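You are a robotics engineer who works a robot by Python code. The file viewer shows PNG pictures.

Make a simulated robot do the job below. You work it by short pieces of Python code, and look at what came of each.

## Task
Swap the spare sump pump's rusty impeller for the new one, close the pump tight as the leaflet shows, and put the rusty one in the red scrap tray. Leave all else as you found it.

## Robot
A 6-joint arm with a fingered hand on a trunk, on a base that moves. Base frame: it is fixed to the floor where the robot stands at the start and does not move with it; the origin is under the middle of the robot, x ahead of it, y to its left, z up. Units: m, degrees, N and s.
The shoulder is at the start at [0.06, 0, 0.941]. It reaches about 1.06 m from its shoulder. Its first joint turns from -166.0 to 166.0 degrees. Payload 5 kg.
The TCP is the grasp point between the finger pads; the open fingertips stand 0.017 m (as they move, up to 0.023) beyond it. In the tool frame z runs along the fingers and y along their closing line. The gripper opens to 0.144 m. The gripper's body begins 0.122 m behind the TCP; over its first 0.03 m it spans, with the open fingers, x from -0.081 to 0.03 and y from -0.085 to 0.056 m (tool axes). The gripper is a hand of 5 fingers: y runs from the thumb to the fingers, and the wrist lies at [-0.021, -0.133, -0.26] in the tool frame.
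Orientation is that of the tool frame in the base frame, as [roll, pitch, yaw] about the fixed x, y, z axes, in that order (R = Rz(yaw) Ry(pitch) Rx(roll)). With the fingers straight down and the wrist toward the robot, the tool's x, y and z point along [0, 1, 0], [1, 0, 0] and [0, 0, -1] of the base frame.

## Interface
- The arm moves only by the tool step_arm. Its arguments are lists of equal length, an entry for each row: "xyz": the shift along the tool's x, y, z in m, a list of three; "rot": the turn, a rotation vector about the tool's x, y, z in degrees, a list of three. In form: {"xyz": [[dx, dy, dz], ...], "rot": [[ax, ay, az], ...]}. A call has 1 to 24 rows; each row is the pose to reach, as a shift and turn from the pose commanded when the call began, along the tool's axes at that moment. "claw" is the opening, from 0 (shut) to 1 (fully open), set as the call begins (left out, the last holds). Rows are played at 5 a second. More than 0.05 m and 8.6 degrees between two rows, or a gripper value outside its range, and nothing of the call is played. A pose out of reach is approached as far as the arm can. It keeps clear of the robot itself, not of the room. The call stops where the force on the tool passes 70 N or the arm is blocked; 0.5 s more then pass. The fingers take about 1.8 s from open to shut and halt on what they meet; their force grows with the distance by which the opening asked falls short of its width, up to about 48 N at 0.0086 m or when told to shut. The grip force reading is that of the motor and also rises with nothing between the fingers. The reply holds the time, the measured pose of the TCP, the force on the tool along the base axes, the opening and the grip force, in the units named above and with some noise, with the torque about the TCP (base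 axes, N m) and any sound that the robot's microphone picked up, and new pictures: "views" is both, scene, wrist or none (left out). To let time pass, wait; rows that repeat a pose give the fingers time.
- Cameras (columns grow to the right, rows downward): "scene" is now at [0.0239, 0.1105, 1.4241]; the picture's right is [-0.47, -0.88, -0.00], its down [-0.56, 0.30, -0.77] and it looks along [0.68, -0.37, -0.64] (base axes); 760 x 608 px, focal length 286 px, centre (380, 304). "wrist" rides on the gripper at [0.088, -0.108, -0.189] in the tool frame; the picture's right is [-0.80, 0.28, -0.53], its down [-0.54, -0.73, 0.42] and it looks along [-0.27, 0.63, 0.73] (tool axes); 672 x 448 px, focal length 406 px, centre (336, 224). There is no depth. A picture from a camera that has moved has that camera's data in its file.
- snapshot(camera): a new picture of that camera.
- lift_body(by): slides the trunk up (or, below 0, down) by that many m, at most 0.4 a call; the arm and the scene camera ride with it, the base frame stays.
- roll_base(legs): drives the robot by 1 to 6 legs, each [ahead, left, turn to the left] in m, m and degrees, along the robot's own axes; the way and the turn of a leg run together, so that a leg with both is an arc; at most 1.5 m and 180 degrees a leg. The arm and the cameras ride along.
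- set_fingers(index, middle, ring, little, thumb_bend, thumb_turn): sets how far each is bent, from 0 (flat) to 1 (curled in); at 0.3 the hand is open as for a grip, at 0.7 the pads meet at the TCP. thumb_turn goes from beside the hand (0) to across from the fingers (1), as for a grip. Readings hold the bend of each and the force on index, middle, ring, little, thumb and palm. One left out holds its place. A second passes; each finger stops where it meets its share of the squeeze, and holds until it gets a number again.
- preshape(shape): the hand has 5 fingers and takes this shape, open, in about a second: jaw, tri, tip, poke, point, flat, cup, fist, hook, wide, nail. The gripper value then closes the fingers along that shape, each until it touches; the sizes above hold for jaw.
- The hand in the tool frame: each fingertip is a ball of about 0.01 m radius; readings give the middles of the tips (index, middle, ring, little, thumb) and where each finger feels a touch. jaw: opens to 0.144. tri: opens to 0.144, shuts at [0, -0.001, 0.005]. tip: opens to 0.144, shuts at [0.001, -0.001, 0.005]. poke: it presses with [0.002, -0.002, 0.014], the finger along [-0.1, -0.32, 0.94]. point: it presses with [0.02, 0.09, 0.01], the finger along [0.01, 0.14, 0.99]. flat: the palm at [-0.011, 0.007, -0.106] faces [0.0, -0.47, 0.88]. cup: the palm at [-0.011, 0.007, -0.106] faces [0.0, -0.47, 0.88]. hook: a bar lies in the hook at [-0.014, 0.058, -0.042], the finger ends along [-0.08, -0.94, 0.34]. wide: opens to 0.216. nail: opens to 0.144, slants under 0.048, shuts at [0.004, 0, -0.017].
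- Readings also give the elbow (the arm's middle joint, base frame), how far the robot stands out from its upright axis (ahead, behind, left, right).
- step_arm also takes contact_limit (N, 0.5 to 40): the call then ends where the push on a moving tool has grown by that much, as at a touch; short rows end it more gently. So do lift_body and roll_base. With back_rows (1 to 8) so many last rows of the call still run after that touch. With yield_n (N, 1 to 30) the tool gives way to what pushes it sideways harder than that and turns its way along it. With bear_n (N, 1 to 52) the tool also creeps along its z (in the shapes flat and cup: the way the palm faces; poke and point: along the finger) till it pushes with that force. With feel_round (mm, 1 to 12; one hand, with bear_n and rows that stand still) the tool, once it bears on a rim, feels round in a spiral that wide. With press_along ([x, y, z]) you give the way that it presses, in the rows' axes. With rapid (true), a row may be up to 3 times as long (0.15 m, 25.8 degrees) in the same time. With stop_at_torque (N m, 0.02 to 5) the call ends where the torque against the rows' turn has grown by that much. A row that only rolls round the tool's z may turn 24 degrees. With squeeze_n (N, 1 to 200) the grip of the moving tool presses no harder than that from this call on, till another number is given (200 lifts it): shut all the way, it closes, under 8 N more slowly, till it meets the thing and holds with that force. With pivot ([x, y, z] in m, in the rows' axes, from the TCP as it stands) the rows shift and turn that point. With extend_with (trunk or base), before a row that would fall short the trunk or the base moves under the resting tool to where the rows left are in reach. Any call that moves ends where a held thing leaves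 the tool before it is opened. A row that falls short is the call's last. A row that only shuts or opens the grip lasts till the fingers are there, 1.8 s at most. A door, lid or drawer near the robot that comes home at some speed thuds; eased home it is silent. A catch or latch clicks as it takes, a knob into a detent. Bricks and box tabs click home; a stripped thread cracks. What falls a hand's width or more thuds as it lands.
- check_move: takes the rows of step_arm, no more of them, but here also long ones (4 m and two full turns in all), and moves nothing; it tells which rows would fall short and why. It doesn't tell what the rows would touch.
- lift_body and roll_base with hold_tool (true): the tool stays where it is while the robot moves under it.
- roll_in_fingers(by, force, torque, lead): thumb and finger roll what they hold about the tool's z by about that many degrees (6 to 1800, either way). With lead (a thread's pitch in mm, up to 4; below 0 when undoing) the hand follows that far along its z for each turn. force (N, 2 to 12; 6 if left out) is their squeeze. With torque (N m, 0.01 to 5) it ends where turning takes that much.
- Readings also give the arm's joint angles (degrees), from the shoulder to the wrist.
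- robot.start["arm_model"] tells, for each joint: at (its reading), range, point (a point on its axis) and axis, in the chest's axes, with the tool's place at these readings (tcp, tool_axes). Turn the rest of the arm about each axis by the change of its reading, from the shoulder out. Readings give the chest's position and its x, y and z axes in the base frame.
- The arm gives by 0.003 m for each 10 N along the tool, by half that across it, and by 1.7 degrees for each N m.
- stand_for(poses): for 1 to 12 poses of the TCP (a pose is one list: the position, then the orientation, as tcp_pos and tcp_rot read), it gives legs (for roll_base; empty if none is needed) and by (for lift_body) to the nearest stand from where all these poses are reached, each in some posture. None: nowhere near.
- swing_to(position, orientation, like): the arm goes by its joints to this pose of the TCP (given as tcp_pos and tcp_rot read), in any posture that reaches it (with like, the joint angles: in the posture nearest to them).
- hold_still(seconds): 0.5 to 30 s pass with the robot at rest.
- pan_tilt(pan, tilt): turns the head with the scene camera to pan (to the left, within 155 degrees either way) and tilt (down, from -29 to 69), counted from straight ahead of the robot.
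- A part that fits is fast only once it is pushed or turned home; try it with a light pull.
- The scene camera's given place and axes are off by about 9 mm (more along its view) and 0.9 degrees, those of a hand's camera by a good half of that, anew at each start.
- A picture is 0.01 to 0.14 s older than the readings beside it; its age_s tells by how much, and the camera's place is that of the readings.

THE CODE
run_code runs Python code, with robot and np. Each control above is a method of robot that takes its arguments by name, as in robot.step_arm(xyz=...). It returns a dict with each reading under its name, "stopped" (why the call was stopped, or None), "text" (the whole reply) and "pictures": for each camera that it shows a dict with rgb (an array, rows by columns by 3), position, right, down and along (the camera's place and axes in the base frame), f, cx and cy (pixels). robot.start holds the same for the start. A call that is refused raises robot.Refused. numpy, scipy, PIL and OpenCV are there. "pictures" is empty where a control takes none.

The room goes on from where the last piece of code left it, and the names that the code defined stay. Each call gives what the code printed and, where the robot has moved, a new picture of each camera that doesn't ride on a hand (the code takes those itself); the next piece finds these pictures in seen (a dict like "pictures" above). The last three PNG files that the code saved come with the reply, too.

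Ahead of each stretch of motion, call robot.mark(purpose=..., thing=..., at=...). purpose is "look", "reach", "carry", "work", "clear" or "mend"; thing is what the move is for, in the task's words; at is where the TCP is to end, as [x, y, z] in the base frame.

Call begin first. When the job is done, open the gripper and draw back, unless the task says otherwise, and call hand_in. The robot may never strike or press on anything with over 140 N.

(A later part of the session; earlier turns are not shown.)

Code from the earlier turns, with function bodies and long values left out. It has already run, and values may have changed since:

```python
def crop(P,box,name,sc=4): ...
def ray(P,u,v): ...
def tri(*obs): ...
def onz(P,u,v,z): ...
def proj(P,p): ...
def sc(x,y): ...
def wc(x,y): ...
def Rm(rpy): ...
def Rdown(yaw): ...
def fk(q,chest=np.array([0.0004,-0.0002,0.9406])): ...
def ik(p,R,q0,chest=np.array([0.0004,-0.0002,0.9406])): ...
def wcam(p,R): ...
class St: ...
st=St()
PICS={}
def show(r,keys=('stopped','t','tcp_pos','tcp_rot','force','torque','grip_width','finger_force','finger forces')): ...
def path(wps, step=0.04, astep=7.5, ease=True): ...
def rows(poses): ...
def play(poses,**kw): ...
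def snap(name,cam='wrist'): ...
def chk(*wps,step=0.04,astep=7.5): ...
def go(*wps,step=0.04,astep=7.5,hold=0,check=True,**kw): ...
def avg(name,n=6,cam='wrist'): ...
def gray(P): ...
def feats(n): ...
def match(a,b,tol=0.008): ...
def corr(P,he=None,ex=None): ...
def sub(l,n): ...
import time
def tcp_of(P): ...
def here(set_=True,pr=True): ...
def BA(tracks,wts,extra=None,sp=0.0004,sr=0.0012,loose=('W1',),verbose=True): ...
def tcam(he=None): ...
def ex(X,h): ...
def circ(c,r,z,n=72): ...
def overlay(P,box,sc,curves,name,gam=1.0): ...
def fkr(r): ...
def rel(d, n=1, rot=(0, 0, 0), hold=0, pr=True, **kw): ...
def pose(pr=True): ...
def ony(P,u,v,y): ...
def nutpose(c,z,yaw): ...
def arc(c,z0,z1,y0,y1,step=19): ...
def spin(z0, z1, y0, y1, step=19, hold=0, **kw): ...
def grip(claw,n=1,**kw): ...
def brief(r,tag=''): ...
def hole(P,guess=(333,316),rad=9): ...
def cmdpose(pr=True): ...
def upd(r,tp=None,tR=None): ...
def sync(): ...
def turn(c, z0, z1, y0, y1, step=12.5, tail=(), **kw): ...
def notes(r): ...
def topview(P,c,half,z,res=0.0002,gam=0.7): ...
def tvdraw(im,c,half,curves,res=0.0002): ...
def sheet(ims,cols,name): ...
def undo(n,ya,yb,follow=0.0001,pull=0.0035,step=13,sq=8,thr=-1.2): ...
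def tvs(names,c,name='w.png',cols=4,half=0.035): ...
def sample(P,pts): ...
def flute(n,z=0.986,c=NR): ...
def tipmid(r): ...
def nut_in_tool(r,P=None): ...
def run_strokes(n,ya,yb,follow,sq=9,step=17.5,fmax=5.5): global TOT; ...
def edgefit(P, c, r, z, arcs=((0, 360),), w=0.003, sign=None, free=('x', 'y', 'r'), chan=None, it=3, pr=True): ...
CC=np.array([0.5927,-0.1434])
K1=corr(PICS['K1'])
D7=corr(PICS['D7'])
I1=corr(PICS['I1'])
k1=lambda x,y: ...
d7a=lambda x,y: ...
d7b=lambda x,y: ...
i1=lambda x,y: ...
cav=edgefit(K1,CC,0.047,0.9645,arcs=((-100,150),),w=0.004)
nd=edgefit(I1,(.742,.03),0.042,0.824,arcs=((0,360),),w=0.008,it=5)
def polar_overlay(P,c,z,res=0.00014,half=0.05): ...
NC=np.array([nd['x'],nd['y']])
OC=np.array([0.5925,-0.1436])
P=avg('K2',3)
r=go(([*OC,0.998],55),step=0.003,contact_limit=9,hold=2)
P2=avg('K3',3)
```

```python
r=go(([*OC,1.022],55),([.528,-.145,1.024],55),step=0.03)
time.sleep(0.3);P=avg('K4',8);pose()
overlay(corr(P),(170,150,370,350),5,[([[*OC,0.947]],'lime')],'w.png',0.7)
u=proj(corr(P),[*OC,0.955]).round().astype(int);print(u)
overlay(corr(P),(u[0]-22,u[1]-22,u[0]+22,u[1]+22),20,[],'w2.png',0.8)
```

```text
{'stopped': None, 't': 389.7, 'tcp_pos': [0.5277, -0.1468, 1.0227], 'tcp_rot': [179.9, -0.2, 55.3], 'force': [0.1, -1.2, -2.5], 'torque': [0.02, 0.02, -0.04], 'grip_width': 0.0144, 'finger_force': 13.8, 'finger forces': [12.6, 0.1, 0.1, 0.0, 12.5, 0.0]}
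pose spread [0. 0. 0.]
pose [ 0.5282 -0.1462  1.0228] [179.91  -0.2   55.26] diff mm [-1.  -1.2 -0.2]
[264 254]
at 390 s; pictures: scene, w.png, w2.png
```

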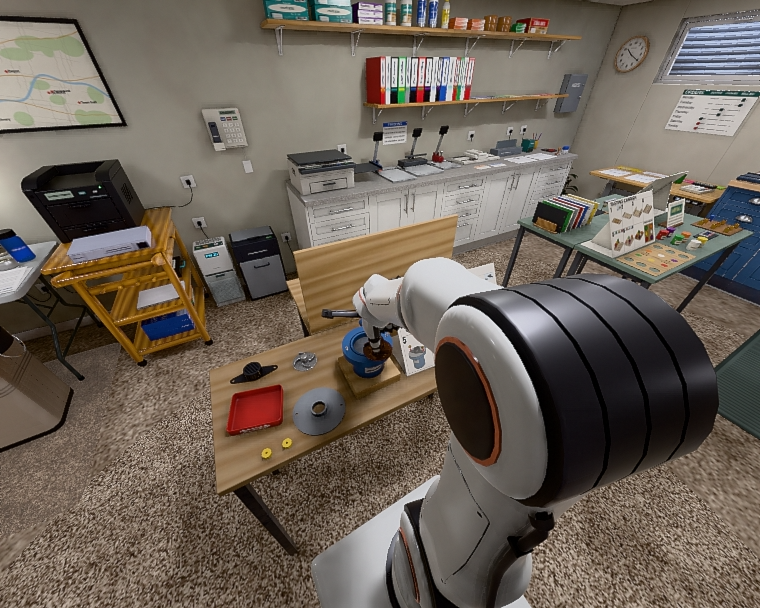

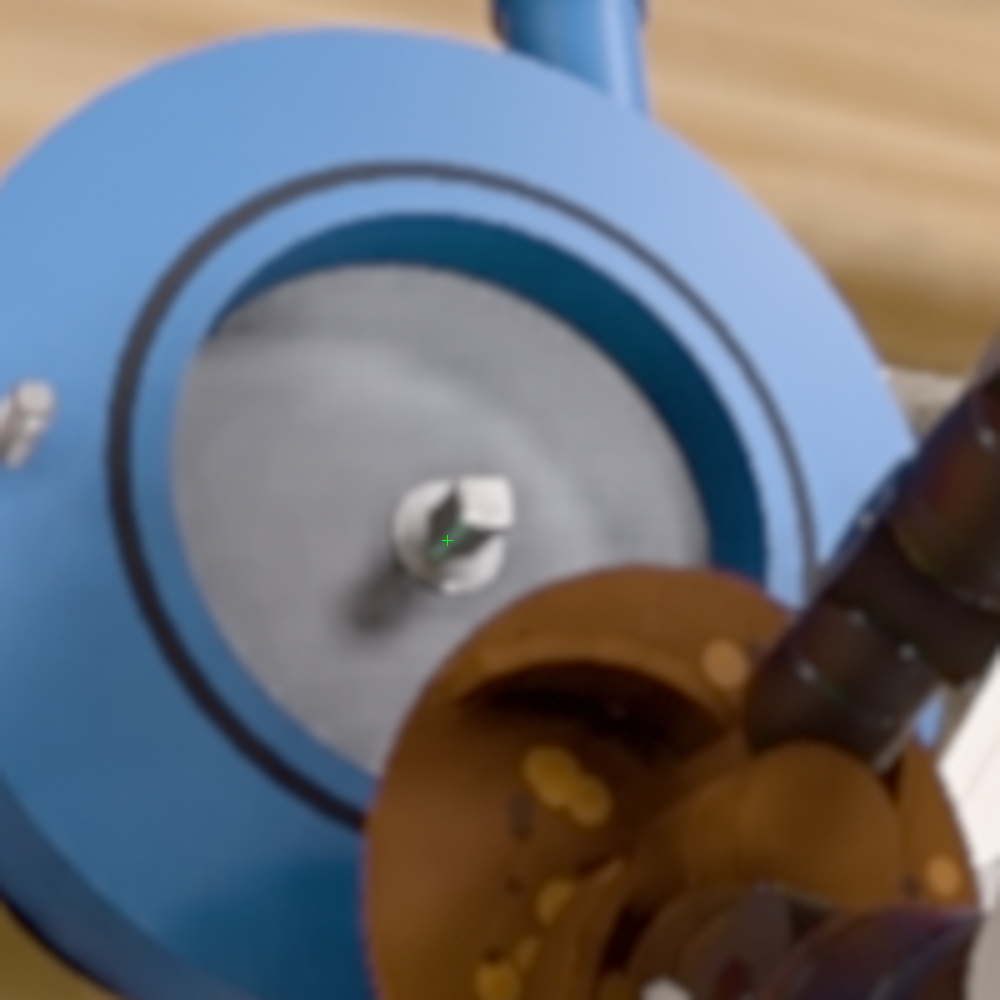

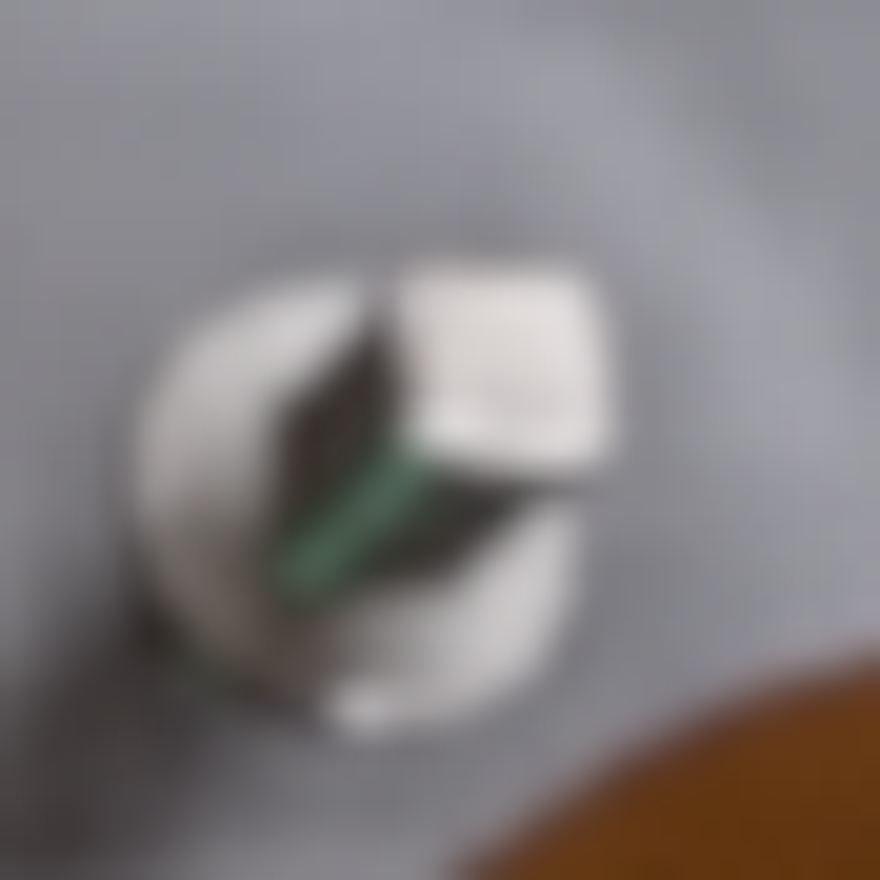

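```python
K4=corr(PICS['K4'])
cav4=edgefit(K4,OC,0.046,0.9645,arcs=((-70,130),),w=0.004)
ring4=edgefit(K4,OC,0.0525,0.9645,arcs=((-60,150),),w=0.002,sign=-1)
top=(u[0]-22+500/20,u[1]-22+365/20)
for z in (0.958,0.961,0.964): print(z,onz(K4,*top,z))
c=onz(K4,*top,0.961);im=topview(K4,c,0.012,0.961,res=0.00004,gam=1.0)
def sq(c,h,a): return [[c[0]+h*np.sqrt(2)*np.cos(np.radians(a+45+90*k)),c[1]+h*np.sqrt(2)*np.sin(np.radians(a+45+90*k)),0] for k in range(5)]
tvdraw(im,c,0.012,[(sq(c,0.004,-5),'red')],res=0.00004).save('w.png')
print('tray',onz(D7,308/2,212/2,0.849),onz(D7,228/2,660/2,0.849),onz(D7,0,95/2,0.849),onz(D7,0,668/2,0.849))
```

```text
{'x': 0.5928, 'y': -0.1433, 'r': 0.046, 'z': 0.9645} med 0.1
{'x': 0.5932, 'y': -0.1437, 'r': 0.0516, 'z': 0.9645} med 0.07
0.958 [ 0.5944 -0.1451  0.958 ]
0.961 [ 0.5931 -0.1436  0.961 ]
0.964 [ 0.5919 -0.142   0.964 ]
tray [0.6637 0.1344 0.849 ] [0.551  0.1645 0.849 ] [0.6856 0.1962 0.849 ] [0.5565 0.1988 0.849 ]
at 390 s; pictures: w.png
```

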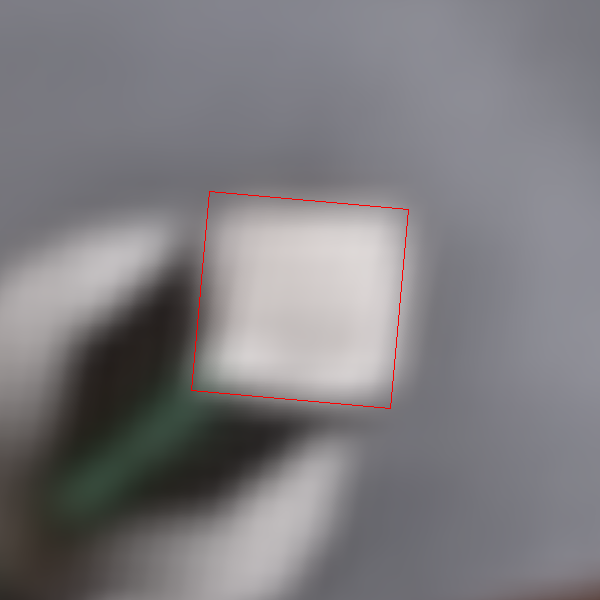

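```python
TR=np.array([0.624,0.217])
r=go(([.55,-.03,1.025],46),([.60,.15,.96],32),([*TR,.895],25),([*TR,.866],25),step=0.045)
r=go(([*TR,.842],25),step=0.0016,contact_limit=3);pose()
assert r['stopped']
robot.mark(purpose='clear',thing='rusty impeller',at=[0.624,0.217,0.91])
r=grip(0.24);brief(r)
P=avg('T5',2);overlay(corr(P),(0,0,672,448),2,[],'w.png',0.8)
```

```text
{'stopped': None, 't': 393.1, 'tcp_pos': [0.6264, 0.2158, 0.8662], 'tcp_rot': [179.9, 0.2, 25.0], 'force': [0.7, 0.7, -2.3], 'torque': [0.04, 0.0, -0.02], 'grip_width': 0.0143, 'finger_force': 13.8, 'finger forces': [12.7, 0.0, 0.0, 0.0, 12.4, 0.0]}
{'stopped': "stopped in row 11: the force on the tool changed by as much as was asked; the commanded pose now lies on the row's line, as far along as the tool got", 't': 395.9, 'tcp_pos': [0.6257, 0.2172, 0.8523], 'tcp_rot': [179.8, 0.2, 25.0], 'force': [0.0, -0.4, -0.9], 'torque': [-0.05, 0.01, 0.0], 'grip_width': 0.0143, 'finger_force': 13.7, 'finger forces': [12.7, 0.1, 0.0, 0.0, 12.5, 0.0]}
pose [0.6252 0.2171 0.8522] [179.77   0.14  25.07] diff mm [1.  0.2 0.3]
 t 397.4 None [0.6253, 0.2176, 0.8522] [179.9, 0.2, 25.0] F [0.15, -0.25, -0.23] T [-0.02, 0.03, 0.01] w 0.0362 ff 0.0 0.2 None []
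pose spread [0. 0. 0.]
at 397 s; pictures: scene, w.png
```

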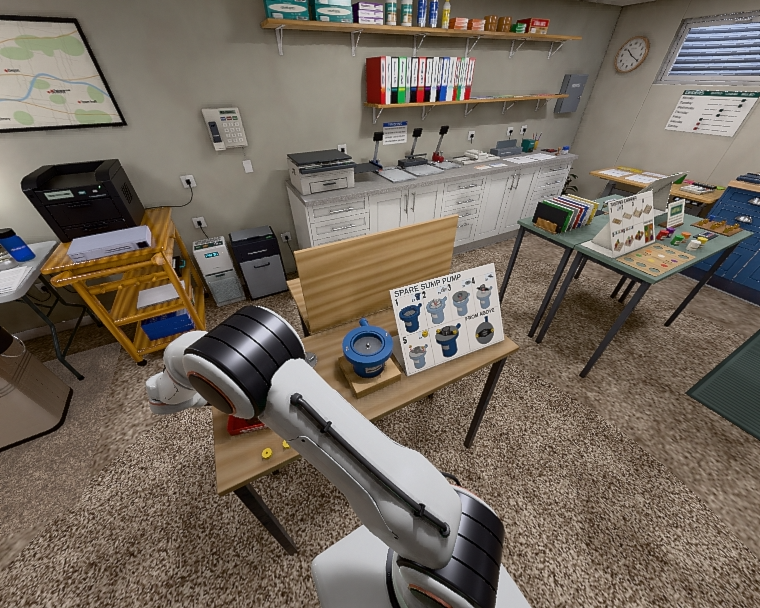

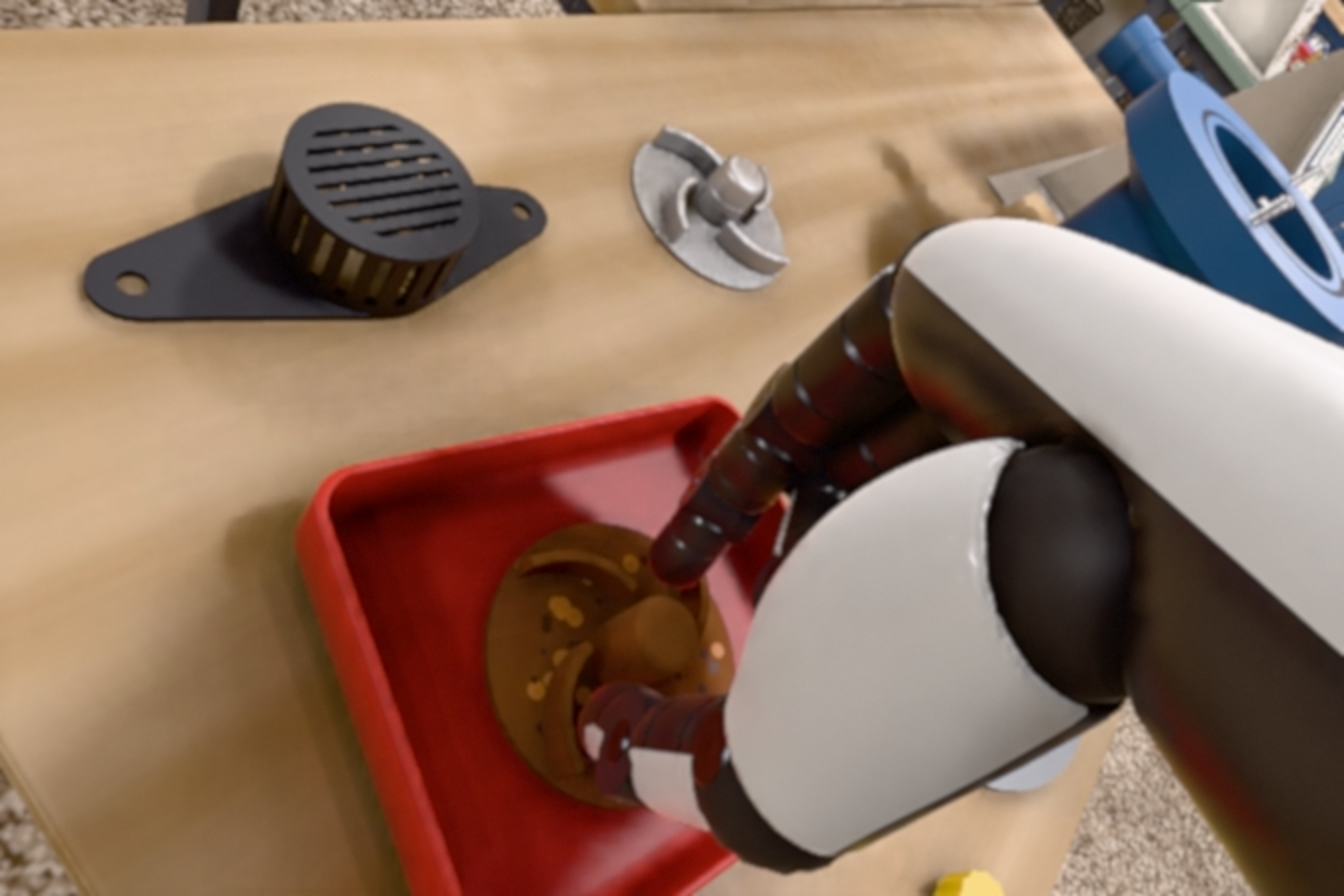

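```python
sync()
NC=np.array([0.7475,0.0335])
robot.mark(purpose='reach',thing='new impeller',at=[0.7475,0.0335,0.8485])
r=go(([.626,.214,.90],24),([.73,.06,.90],17),([*NC,.877],16),step=0.04)
time.sleep(0.3);P=avg('N1',4);pose();N1=corr(P)
nd=edgefit(N1,NC,0.0425,0.824,arcs=((-50,150),),w=0.005,it=4)
sheet([polar_overlay(corr(PICS['K2']),OC,0.962),polar_overlay(N1,(nd['x'],nd['y']),0.836)],2,'w.png')
overlay(N1,(200,230,400,430),5,[(circ(NC,.011,.851),'lime')],'w2.png',0.8)
```

```text
cmd [0.6241 0.217  0.8515] [-179.95   -0.03   25.12] res 0.0011
{'stopped': None, 't': 400.2, 'tcp_pos': [0.7513, 0.0339, 0.8801], 'tcp_rot': [-179.9, 0.2, 16.2], 'force': [-0.4, 0.3, -0.3], 'torque': [-0.02, -0.03, 0.0], 'grip_width': 0.0363, 'finger_force': 0.0, 'finger forces': [0.0, 0.0, 0.0, 0.0, 0.1, 0.1]}
pose spread [0. 0. 0.]
pose [0.7505 0.0338 0.88  ] [179.97   0.24  16.19] diff mm [1.6 0.2 0.3]
{'x': 0.7481, 'y': 0.0341, 'r': 0.0424, 'z': 0.824} med 0.09
at 400 s; pictures: scene, w.png, w2.png
```

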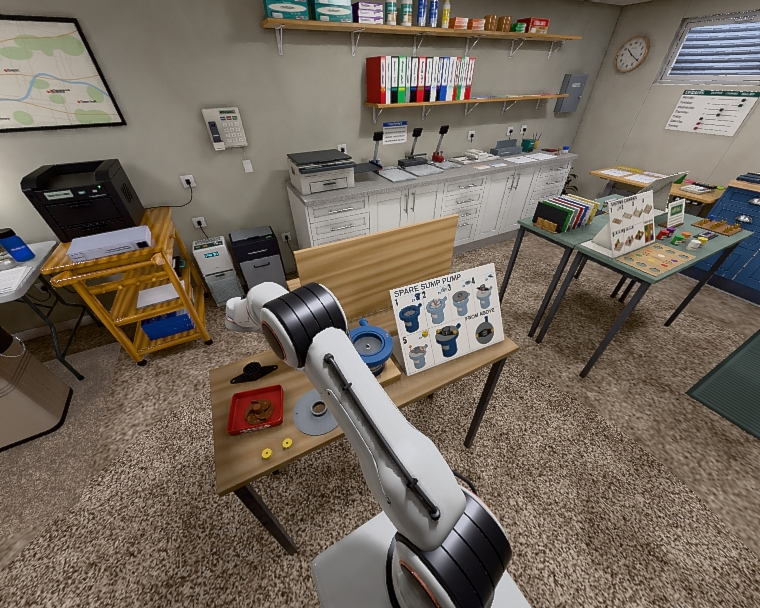

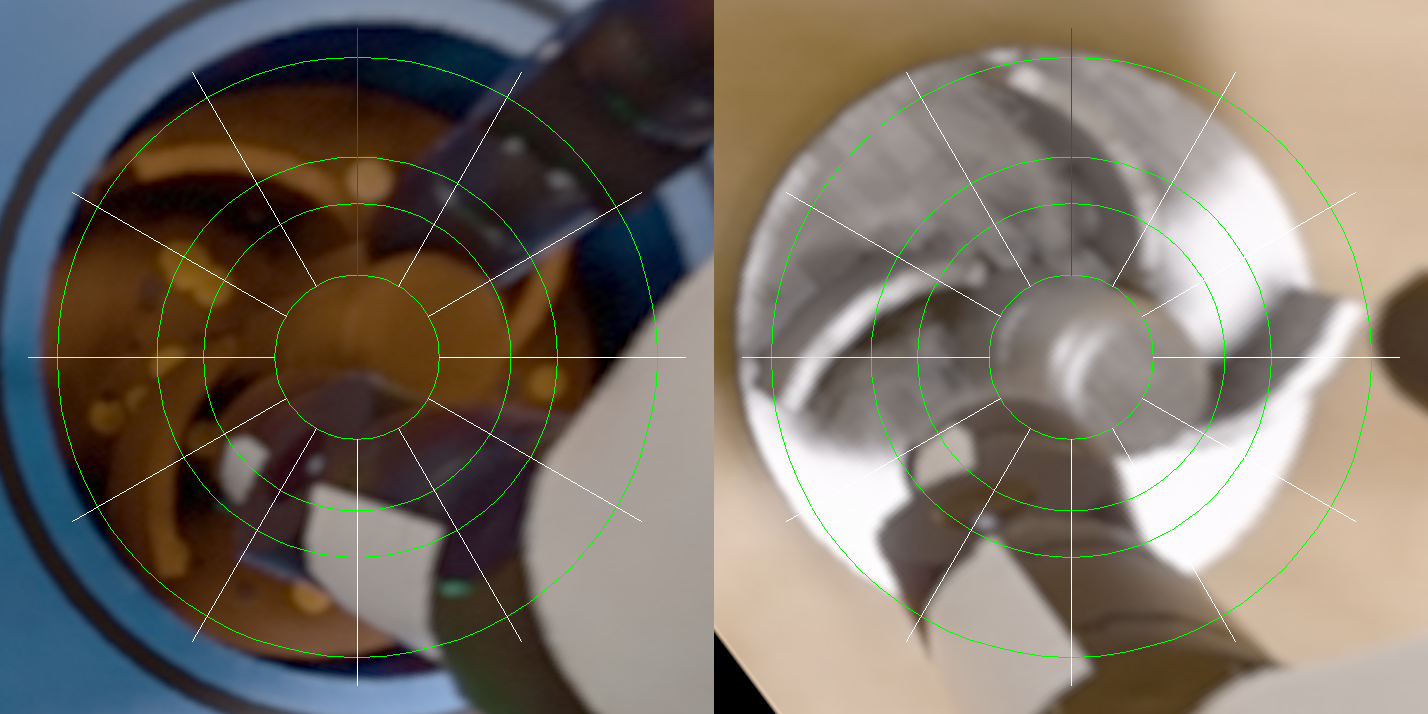

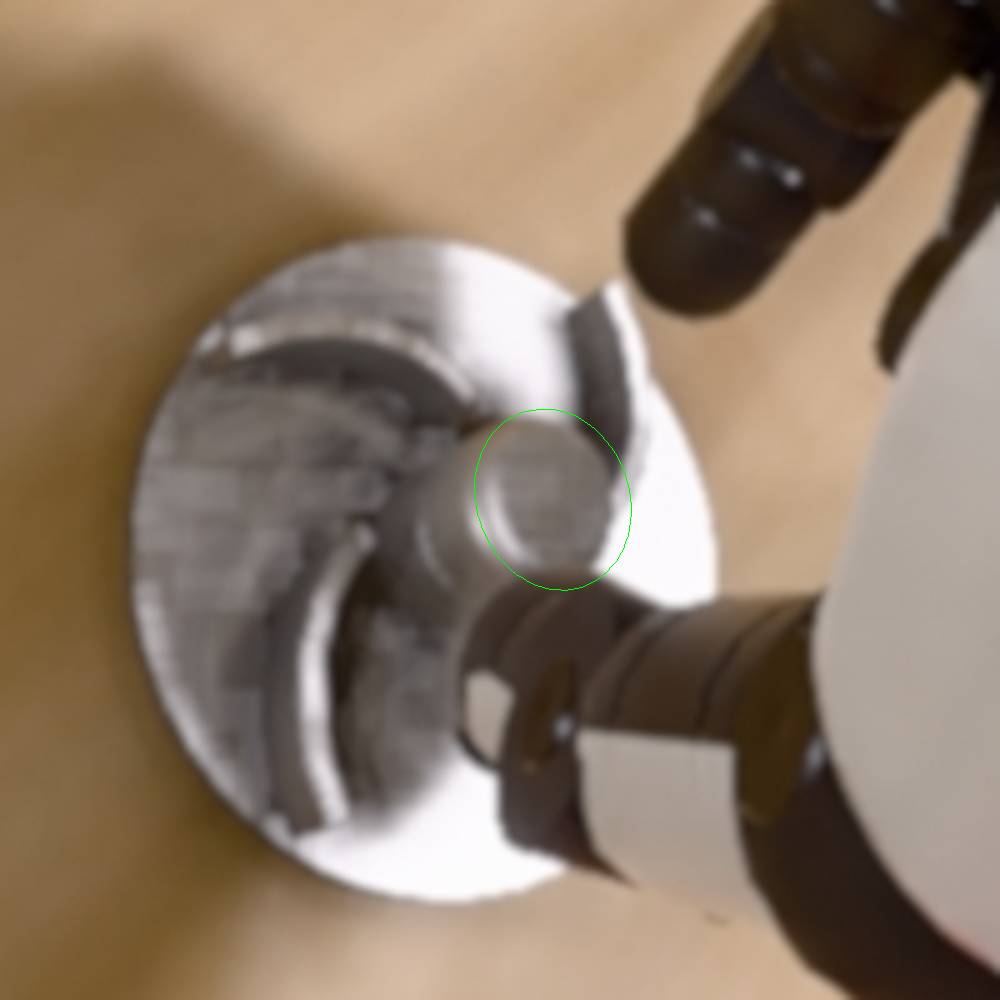

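```python
r=go(([.7468,.034,0.858],16),([.7468,.034,0.8485],16),step=0.004,contact_limit=3);pose()
P=avg('N2',2);nd2=edgefit(corr(P),(nd['x'],nd['y']),0.0425,0.824,arcs=((-40,140),),w=0.004,it=4);print('off centre',np.array([nd2['x'],nd2['y']])-tcp_of(P)[0][:2])
off=np.array([nd2['x'],nd2['y']])-tcp_of(P)[0][:2]
if np.linalg.norm(off)>0.002: r=rel([*off,0],1,claw=0,squeeze_n=14,hold=1)
r=grip(0,1,squeeze_n=14);brief(r);print(r['fingertips'])
P=avg('N3',3);pose()
robot.mark(purpose='carry',thing='new impeller',at=[0.593,-0.1436,0.974])
r=go(([.7468,.034,0.87],16),([.73,.02,.99],24),([.66,-.06,1.03],40),([*OC,1.02],55.1),([*OC,1.0],55.1),step=0.04,hold=1);brief(r)
time.sleep(0.3);P2=avg('N4',4);pose()
overlay(corr(P2),(180,200,420,440),4,[],'w.png',0.7);overlay(corr(PICS['K3']),(180,200,420,440),4,[],'w2.png',0.7)
```

```text
{'stopped': None, 't': 402.1, 'tcp_pos': [0.7471, 0.0335, 0.8492], 'tcp_rot': [-179.9, 0.3, 16.2], 'force': [0.1, 0.2, 0.4], 'torque': [0.01, 0.03, 0.03], 'grip_width': 0.0363, 'finger_force': 0.1, 'finger forces': [0.0, 0.1, 0.1, 0.0, 0.0, 0.1]}
pose [0.7467 0.0337 0.8485] [179.98   0.25  16.21] diff mm [ 0.8 -0.4  1.4]
pose spread [0. 0. 0.]
{'x': 0.7487, 'y': 0.0349, 'r': 0.0423, 'z': 0.824} med 0.1
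off centre [0.0023 0.001 ]
{'stopped': None, 't': 403.0, 'tcp_pos': [0.7499, 0.0345, 0.8493], 'tcp_rot': [-179.9, 0.2, 16.2], 'force': [0.8, -0.6, 0.7], 'torque': [0.01, -0.01, -0.02], 'grip_width': 0.0204, 'finger_force': 0.1, 'finger forces': [0.7, 0.0, 0.0, 0.0, 0.1, 0.0]}
 t 403.7 None [0.7498, 0.0347, 0.849] [-179.9, 0.2, 16.2] F [-0.05, 0.07, 0.22] T [-0.03, 0.02, -0.02] w 0.0193 ff 11.8 11.7 [[-0.0004, 0.011, 0.0047], None, None, None, [-0.001, -0.0106, 0.0039]] []
[[0.0009, 0.0178, 0.0044], [-0.0128, -0.0053, -0.0724], [-0.0348, -0.0098, -0.0838], [-0.051, -0.0099, -0.0932], [-0.0001, -0.019, 0.0038]]
pose spread [0. 0. 0.]
pose [0.7496 0.0346 0.8482] [179.96   0.2   16.21] diff mm [0.4 0.2 1.5]
{'stopped': None, 't': 406.7, 'tcp_pos': [0.5918, -0.1432, 0.9985], 'tcp_rot': [-180.0, -0.1, 54.8], 'force': [-0.1, 0.0, -1.3], 'torque': [-0.01, -0.02, -0.01], 'grip_width': 0.0189, 'finger_force': 14.5, 'finger forces': [11.6, 0.1, 0.0, 0.1, 11.4, 0.1]}
 t 406.7 None [0.5918, -0.1432, 0.9985] [-180.0, -0.1, 54.8] F [-0.1, 0.0, -1.3] T [-0.01, -0.02, -0.01] w 0.0189 ff 11.6 11.4 [[0.0001, 0.0114, 0.0054], None, None, None, [-0.0003, -0.0104, 0.0041]] []
pose spread [0. 0. 0.]
pose [ 0.592  -0.1437  0.9985] [-179.98   -0.17   54.87] diff mm [-0.4  0.9  0. ]
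at 407 s; pictures: scene, w.png, w2.png
```

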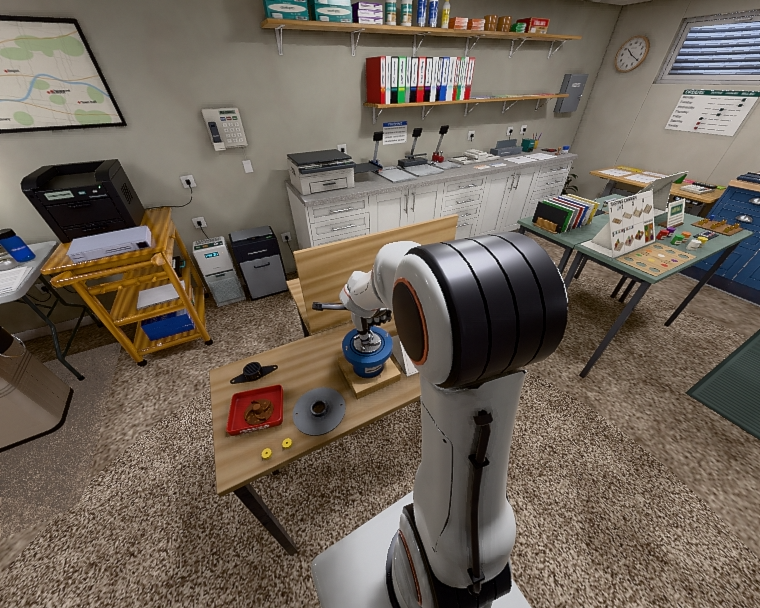

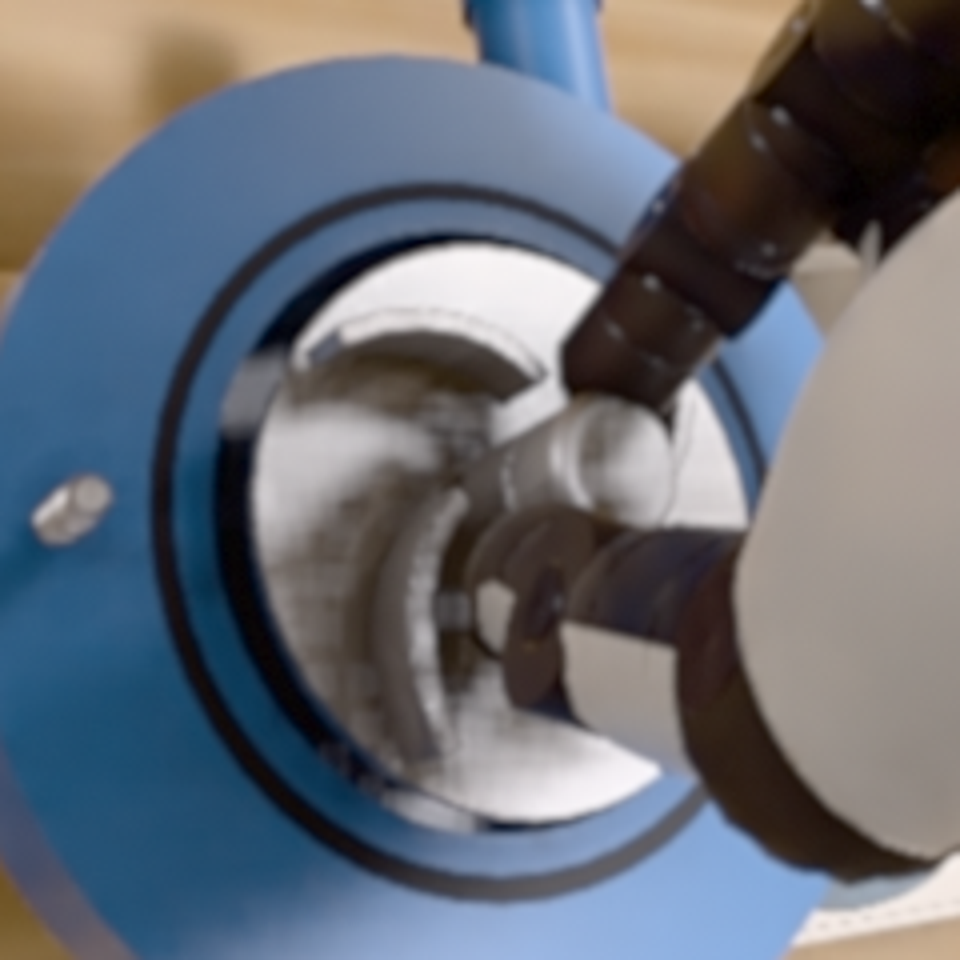

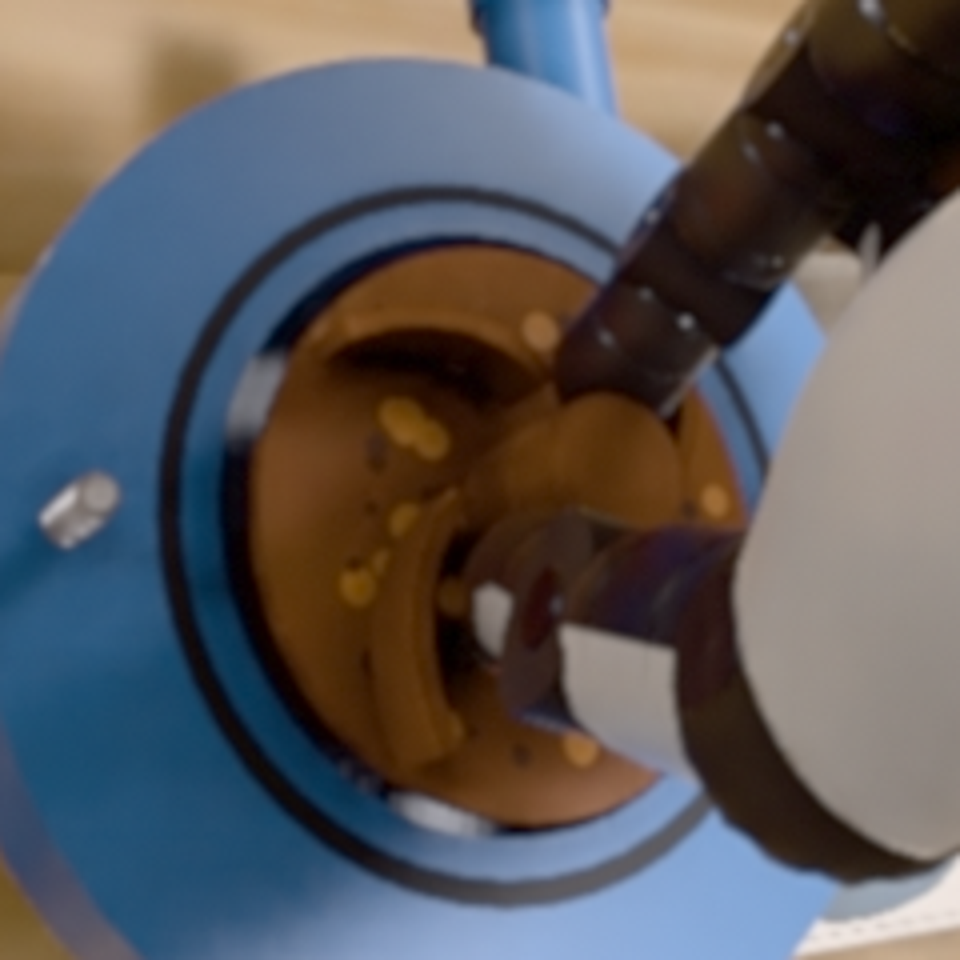

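```python
def rel_fit(n,dz,arcs,c0=OC,r0=0.0425,sign=None):
    P=corr(PICS[n]);p,R=tcp_of(PICS[n])
    a=edgefit(P,c0,0.0517,0.9645,arcs=((-10,200),),w=0.002,sign=-1,pr=False)
    b=edgefit(P,p[:2],r0,p[2]-dz,arcs=arcs,w=0.002,sign=sign,pr=False)
    print(n,'tcp',p,'ring',[round(float(a[k]),4) for k in 'xyr'],'disc',[round(float(b[k]),4) for k in 'xyr'],'disc-ring mm',round((b['x']-a['x'])*1e3,2),round((b['y']-a['y'])*1e3,2),'disc-tcp',round((b['x']-p[0])*1e3,2),round((b['y']-p[1])*1e3,2))
    return a,b
a,b=rel_fit('K2',0.0238,((-10,45),(185,215)),sign=-1)
a,b=rel_fit('K3',0.0238,((-10,45),(70,160),(185,215)),sign=-1)
a,b=rel_fit('N4',0.0238,((-10,45),(70,140),(185,215)),sign=-1)
N4=corr(PICS['N4'])
overlay(N4,(200,230,400,440),5,[(circ((a['x'],a['y']),a['r'],.9645),'cyan'),(circ((b['x'],b['y']),b['r'],b['z']),'red')],'w.png',0.7)
sheet([polar_overlay(corr(PICS['K2']),OC,0.962),polar_overlay(N4,(b['x'],b['y']),b['z']+0.012)],2,'w2.png')
```

```text
K2 tcp [ 0.5942 -0.1445  0.9733] ring [0.5931, -0.1439, 0.0512] disc [0.5926, -0.1437, 0.0425] disc-ring mm -0.55 0.21 disc-tcp -1.56 0.83
K3 tcp [ 0.591  -0.1438  0.9976] ring [0.5917, -0.1451, 0.0516] disc [0.5894, -0.1417, 0.0422] disc-ring mm -2.33 3.4 disc-tcp -1.66 2.19
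N4 tcp [ 0.5922 -0.1441  0.9985] ring [0.5935, -0.1447, 0.0517] disc [0.591, -0.1428, 0.0423] disc-ring mm -2.55 1.83 disc-tcp -1.22 1.28
at 407 s; pictures: w.png, w2.png
```

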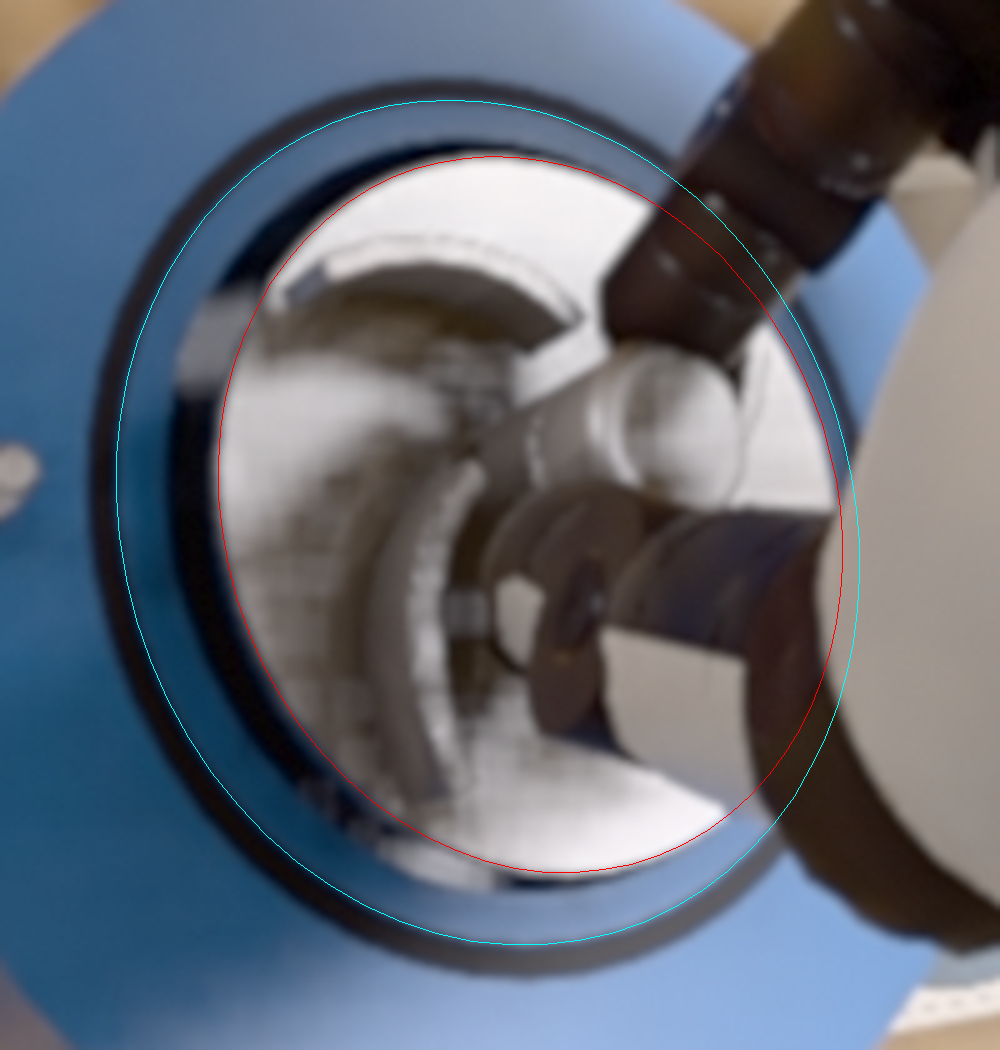

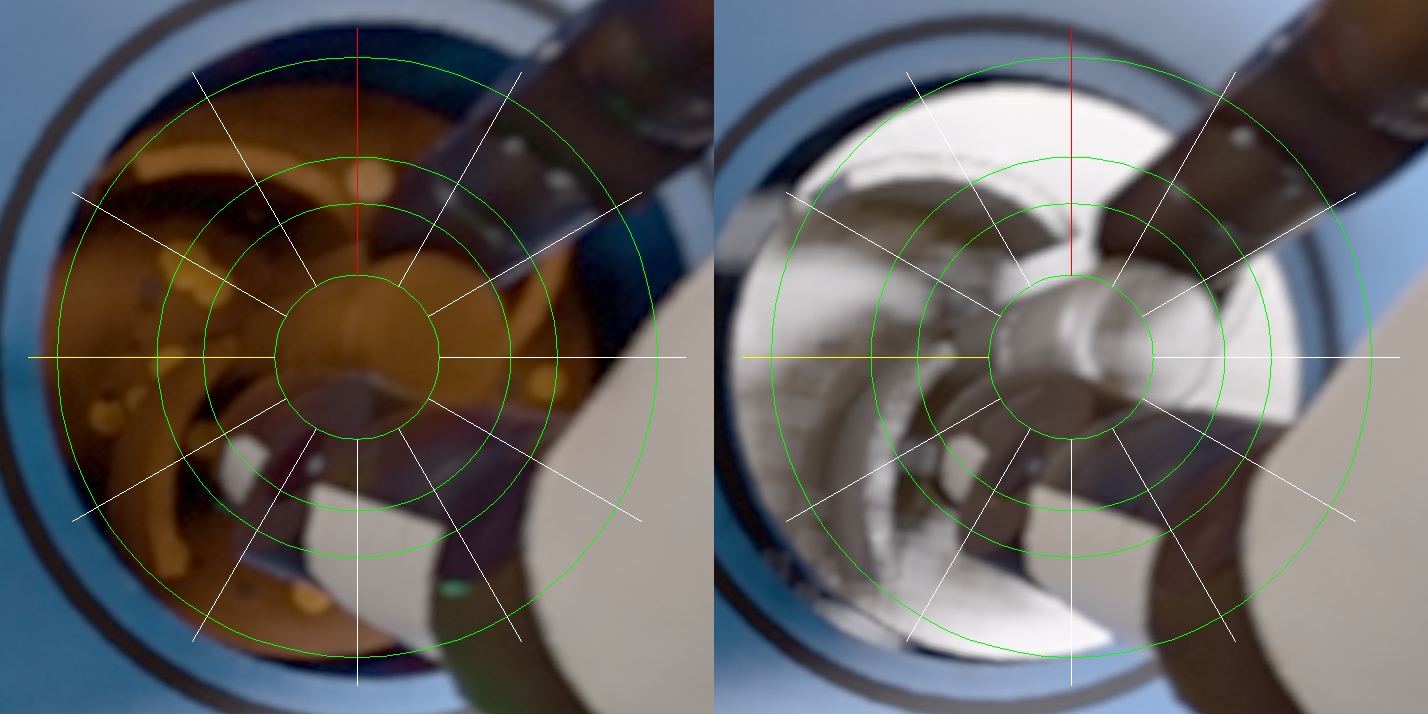

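```python
T=OC+[0.0017,-0.0009]
r=go(([*T,0.9915],54.2),step=0.004,contact_limit=2.5)
time.sleep(0.3);avg('N5',3);pose()
a,b=rel_fit('N5',0.0238,((-10,45),(70,140),(185,215)),sign=-1)
```

```text
{'stopped': None, 't': 407.6, 'tcp_pos': [0.5948, -0.1441, 0.992], 'tcp_rot': [-179.9, 0.1, 54.3], 'force': [0.9, -0.7, -2.5], 'torque': [-0.01, -0.02, -0.03], 'grip_width': 0.0189, 'finger_force': 13.9, 'finger forces': [11.6, 0.1, 0.0, 0.0, 11.5, 0.0]}
pose spread [0. 0. 0.]
pose [ 0.594  -0.1441  0.9907] [-179.92    0.05   54.35] diff mm [1.5 0.  2.6]
N5 tcp [ 0.5933 -0.1441  0.9894] ring [0.5916, -0.1432, 0.0512] disc [0.5919, -0.1431, 0.0425] disc-ring mm 0.31 0.06 disc-tcp -1.37 1.0
at 408 s; pictures: scene
```

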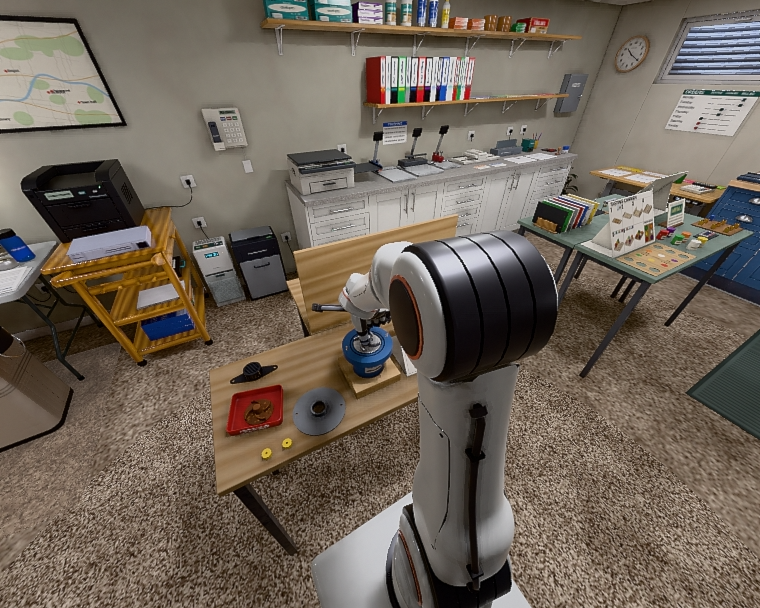

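```python
robot.mark(purpose='work',thing='new impeller',at=[0.5935,-0.1444,0.974])
T=T+[-0.0008,0.0001]
r=go(([*T,0.990],54.2),([*T,0.969],54.2),step=0.0015,contact_limit=5);brief(r)
avg('N6',3);pose()
a,b=rel_fit('N6',0.0238,((-10,45),(185,215)),sign=-1)
overlay(corr(PICS['N6']),(180,200,420,440),4,[],'w.png',0.7);overlay(corr(PICS['K2']),(180,200,420,440),4,[],'w2.png',0.7)
```

```text
{'stopped': "stopped in row 15: the force on the tool changed by as much as was asked; the commanded pose now lies on the row's line, as far along as the tool got", 't': 411.1, 'tcp_pos': [0.5934, -0.1439, 0.9762], 'tcp_rot': [180.0, 0.1, 54.3], 'force': [-0.5, -0.2, 0.1], 'torque': [-0.02, -0.01, -0.04], 'grip_width': 0.0189, 'finger_force': 13.6, 'finger forces': [12.3, 0.0, 0.0, 0.0, 11.6, 0.0]}
 t 411.1 stopped in row 15: the force on the tool changed by as much as was asked; the commanded pose now lies on the row's line, as far along as the tool got [0.5934, -0.1439, 0.9762] [180.0, 0.1, 54.3] F [-0.5, -0.2, 0.1] T [-0.02, -0.01, -0.04] w 0.0189 ff 12.3 11.6 [[-0.0004, 0.0101, 0.0064], None, None, None, [-0.001, -0.0107, 0.0039]] []
pose spread [0. 0. 0.]
pose [ 0.594  -0.1436  0.9754] [-179.98   -0.01   54.35] diff mm [-1.2 -0.6  1.5]
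N6 tcp [ 0.5946 -0.1433  0.9747] ring [0.5937, -0.1429, 0.0512] disc [0.593, -0.1421, 0.0424] disc-ring mm -0.65 0.7 disc-tcp -1.6 1.13
at 411 s; pictures: scene, w.png, w2.png
```

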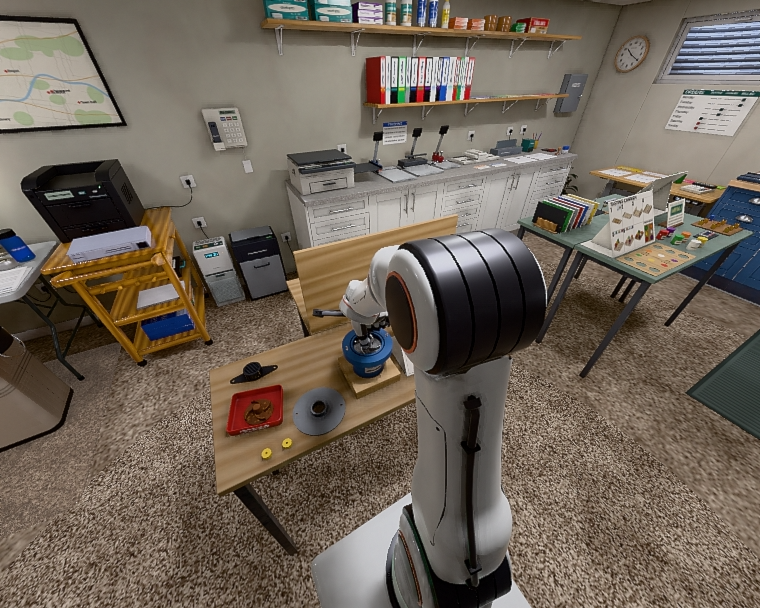

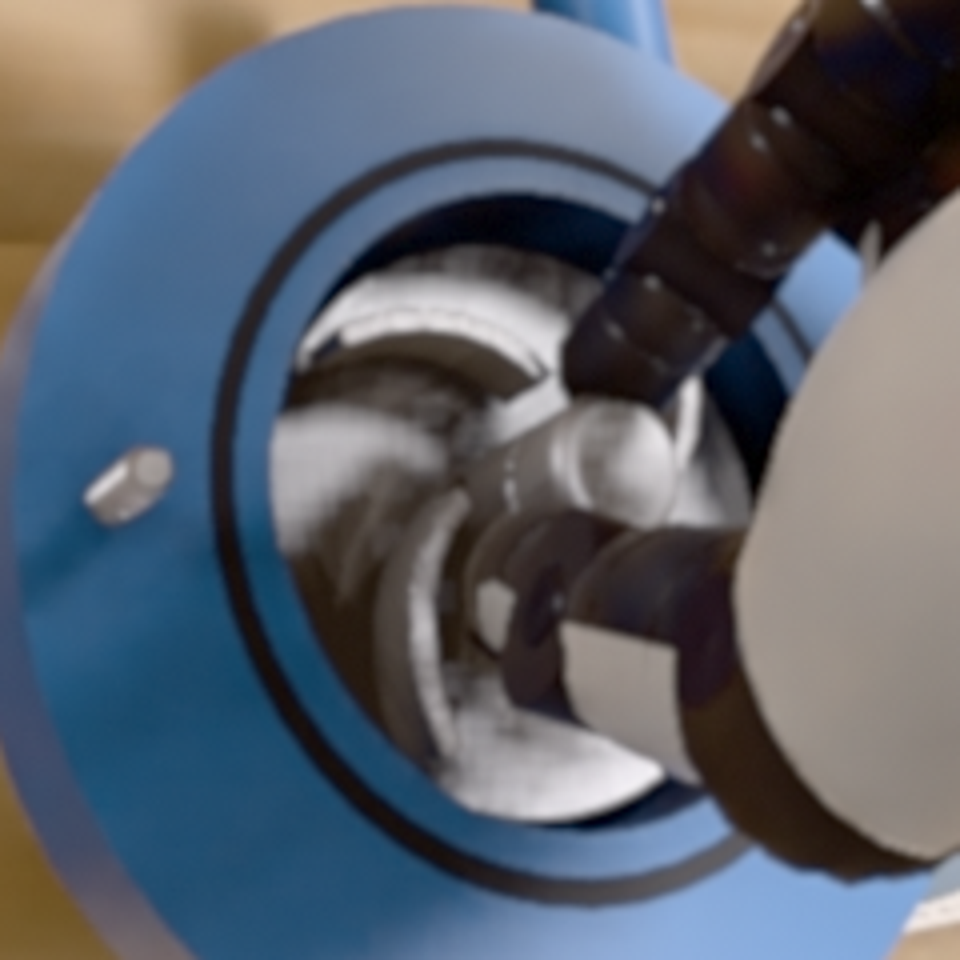

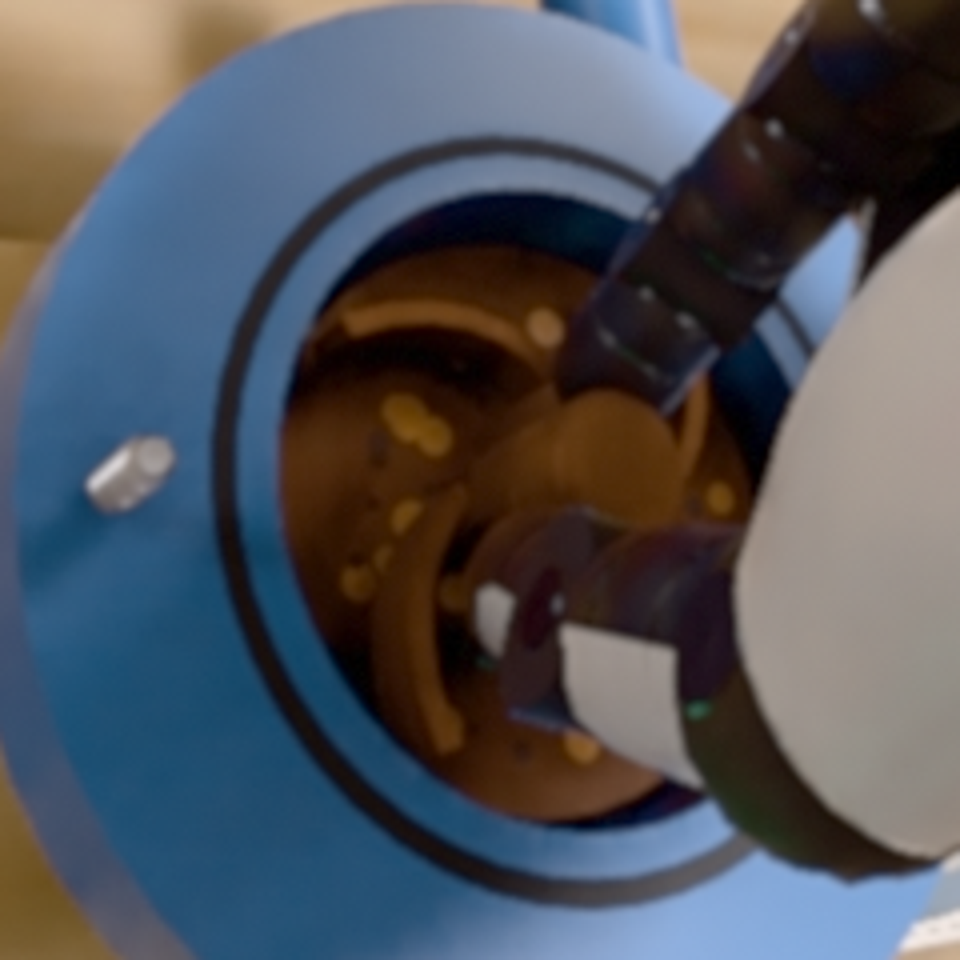

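```python
r=robot.step_arm(xyz=[[0,0,0]]*5,rot=[[0,0,0]]*5,bear_n=8);upd(r);brief(r)
avg('N7',2);a,b=rel_fit('N7',0.0238,((-10,45),(185,215)),sign=-1)
robot.mark(purpose='clear',thing='new impeller',at=[0.593,-0.144,1.025])
sync()
r=go(([st.p[0],st.p[1],0.9755],54.2),claw=0.25,hold=3,check=False)
r=go(([.593,-.144,1.025],58),step=0.025)
time.sleep(0.3);P=avg('N8',4);pose()
overlay(corr(P),(140,220,400,448),4,[],'w.png',0.7);overlay(K1,(140,220,400,448),4,[],'w2.png',0.7)
```

```text
t 412.2 None [0.5934, -0.1438, 0.9757] [179.7, -0.1, 54.3] F [-0.56, -0.12, 4.05] T [-0.05, -0.06, -0.01] w 0.019 ff 12.7 12.8 [[0.0008, 0.0102, 0.0052], None, None, None, [-0.0011, -0.0099, 0.0039]] []
pose spread [0. 0. 0.]
N7 tcp [ 0.5944 -0.1429  0.9749] ring [0.5936, -0.1431, 0.0514] disc [0.593, -0.1424, 0.0425] disc-ring mm -0.59 0.63 disc-tcp -1.39 0.43
cmd [ 0.5934 -0.144   0.972 ] [179.95   0.06  54.13] res 0.0007
{'stopped': None, 't': 413.5, 'tcp_pos': [0.594, -0.1432, 0.9754], 'tcp_rot': [-180.0, 0.0, 54.4], 'force': [1.0, -2.2, 0.7], 'torque': [0.02, 0.01, 0.02], 'grip_width': 0.0364, 'finger_force': 0.0, 'finger forces': [0.0, 0.1, 0.1, 0.0, 2.2, 0.1]}
{'stopped': None, 't': 414.4, 'tcp_pos': [0.5939, -0.1445, 1.0251], 'tcp_rot': [179.9, 0.2, 57.8], 'force': [0.5, 0.3, -0.2], 'torque': [0.04, 0.02, 0.0], 'grip_width': 0.0396, 'finger_force': 0.1, 'finger forces': [0.0, 0.0, 0.1, 0.1, 0.0, 0.0]}
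pose spread [0. 0. 0.]
pose [ 0.5936 -0.1437  1.0247] [179.89   0.1   57.81] diff mm [ 0.5 -1.6  0.8]
at 414 s; pictures: scene, w.png, w2.png
```

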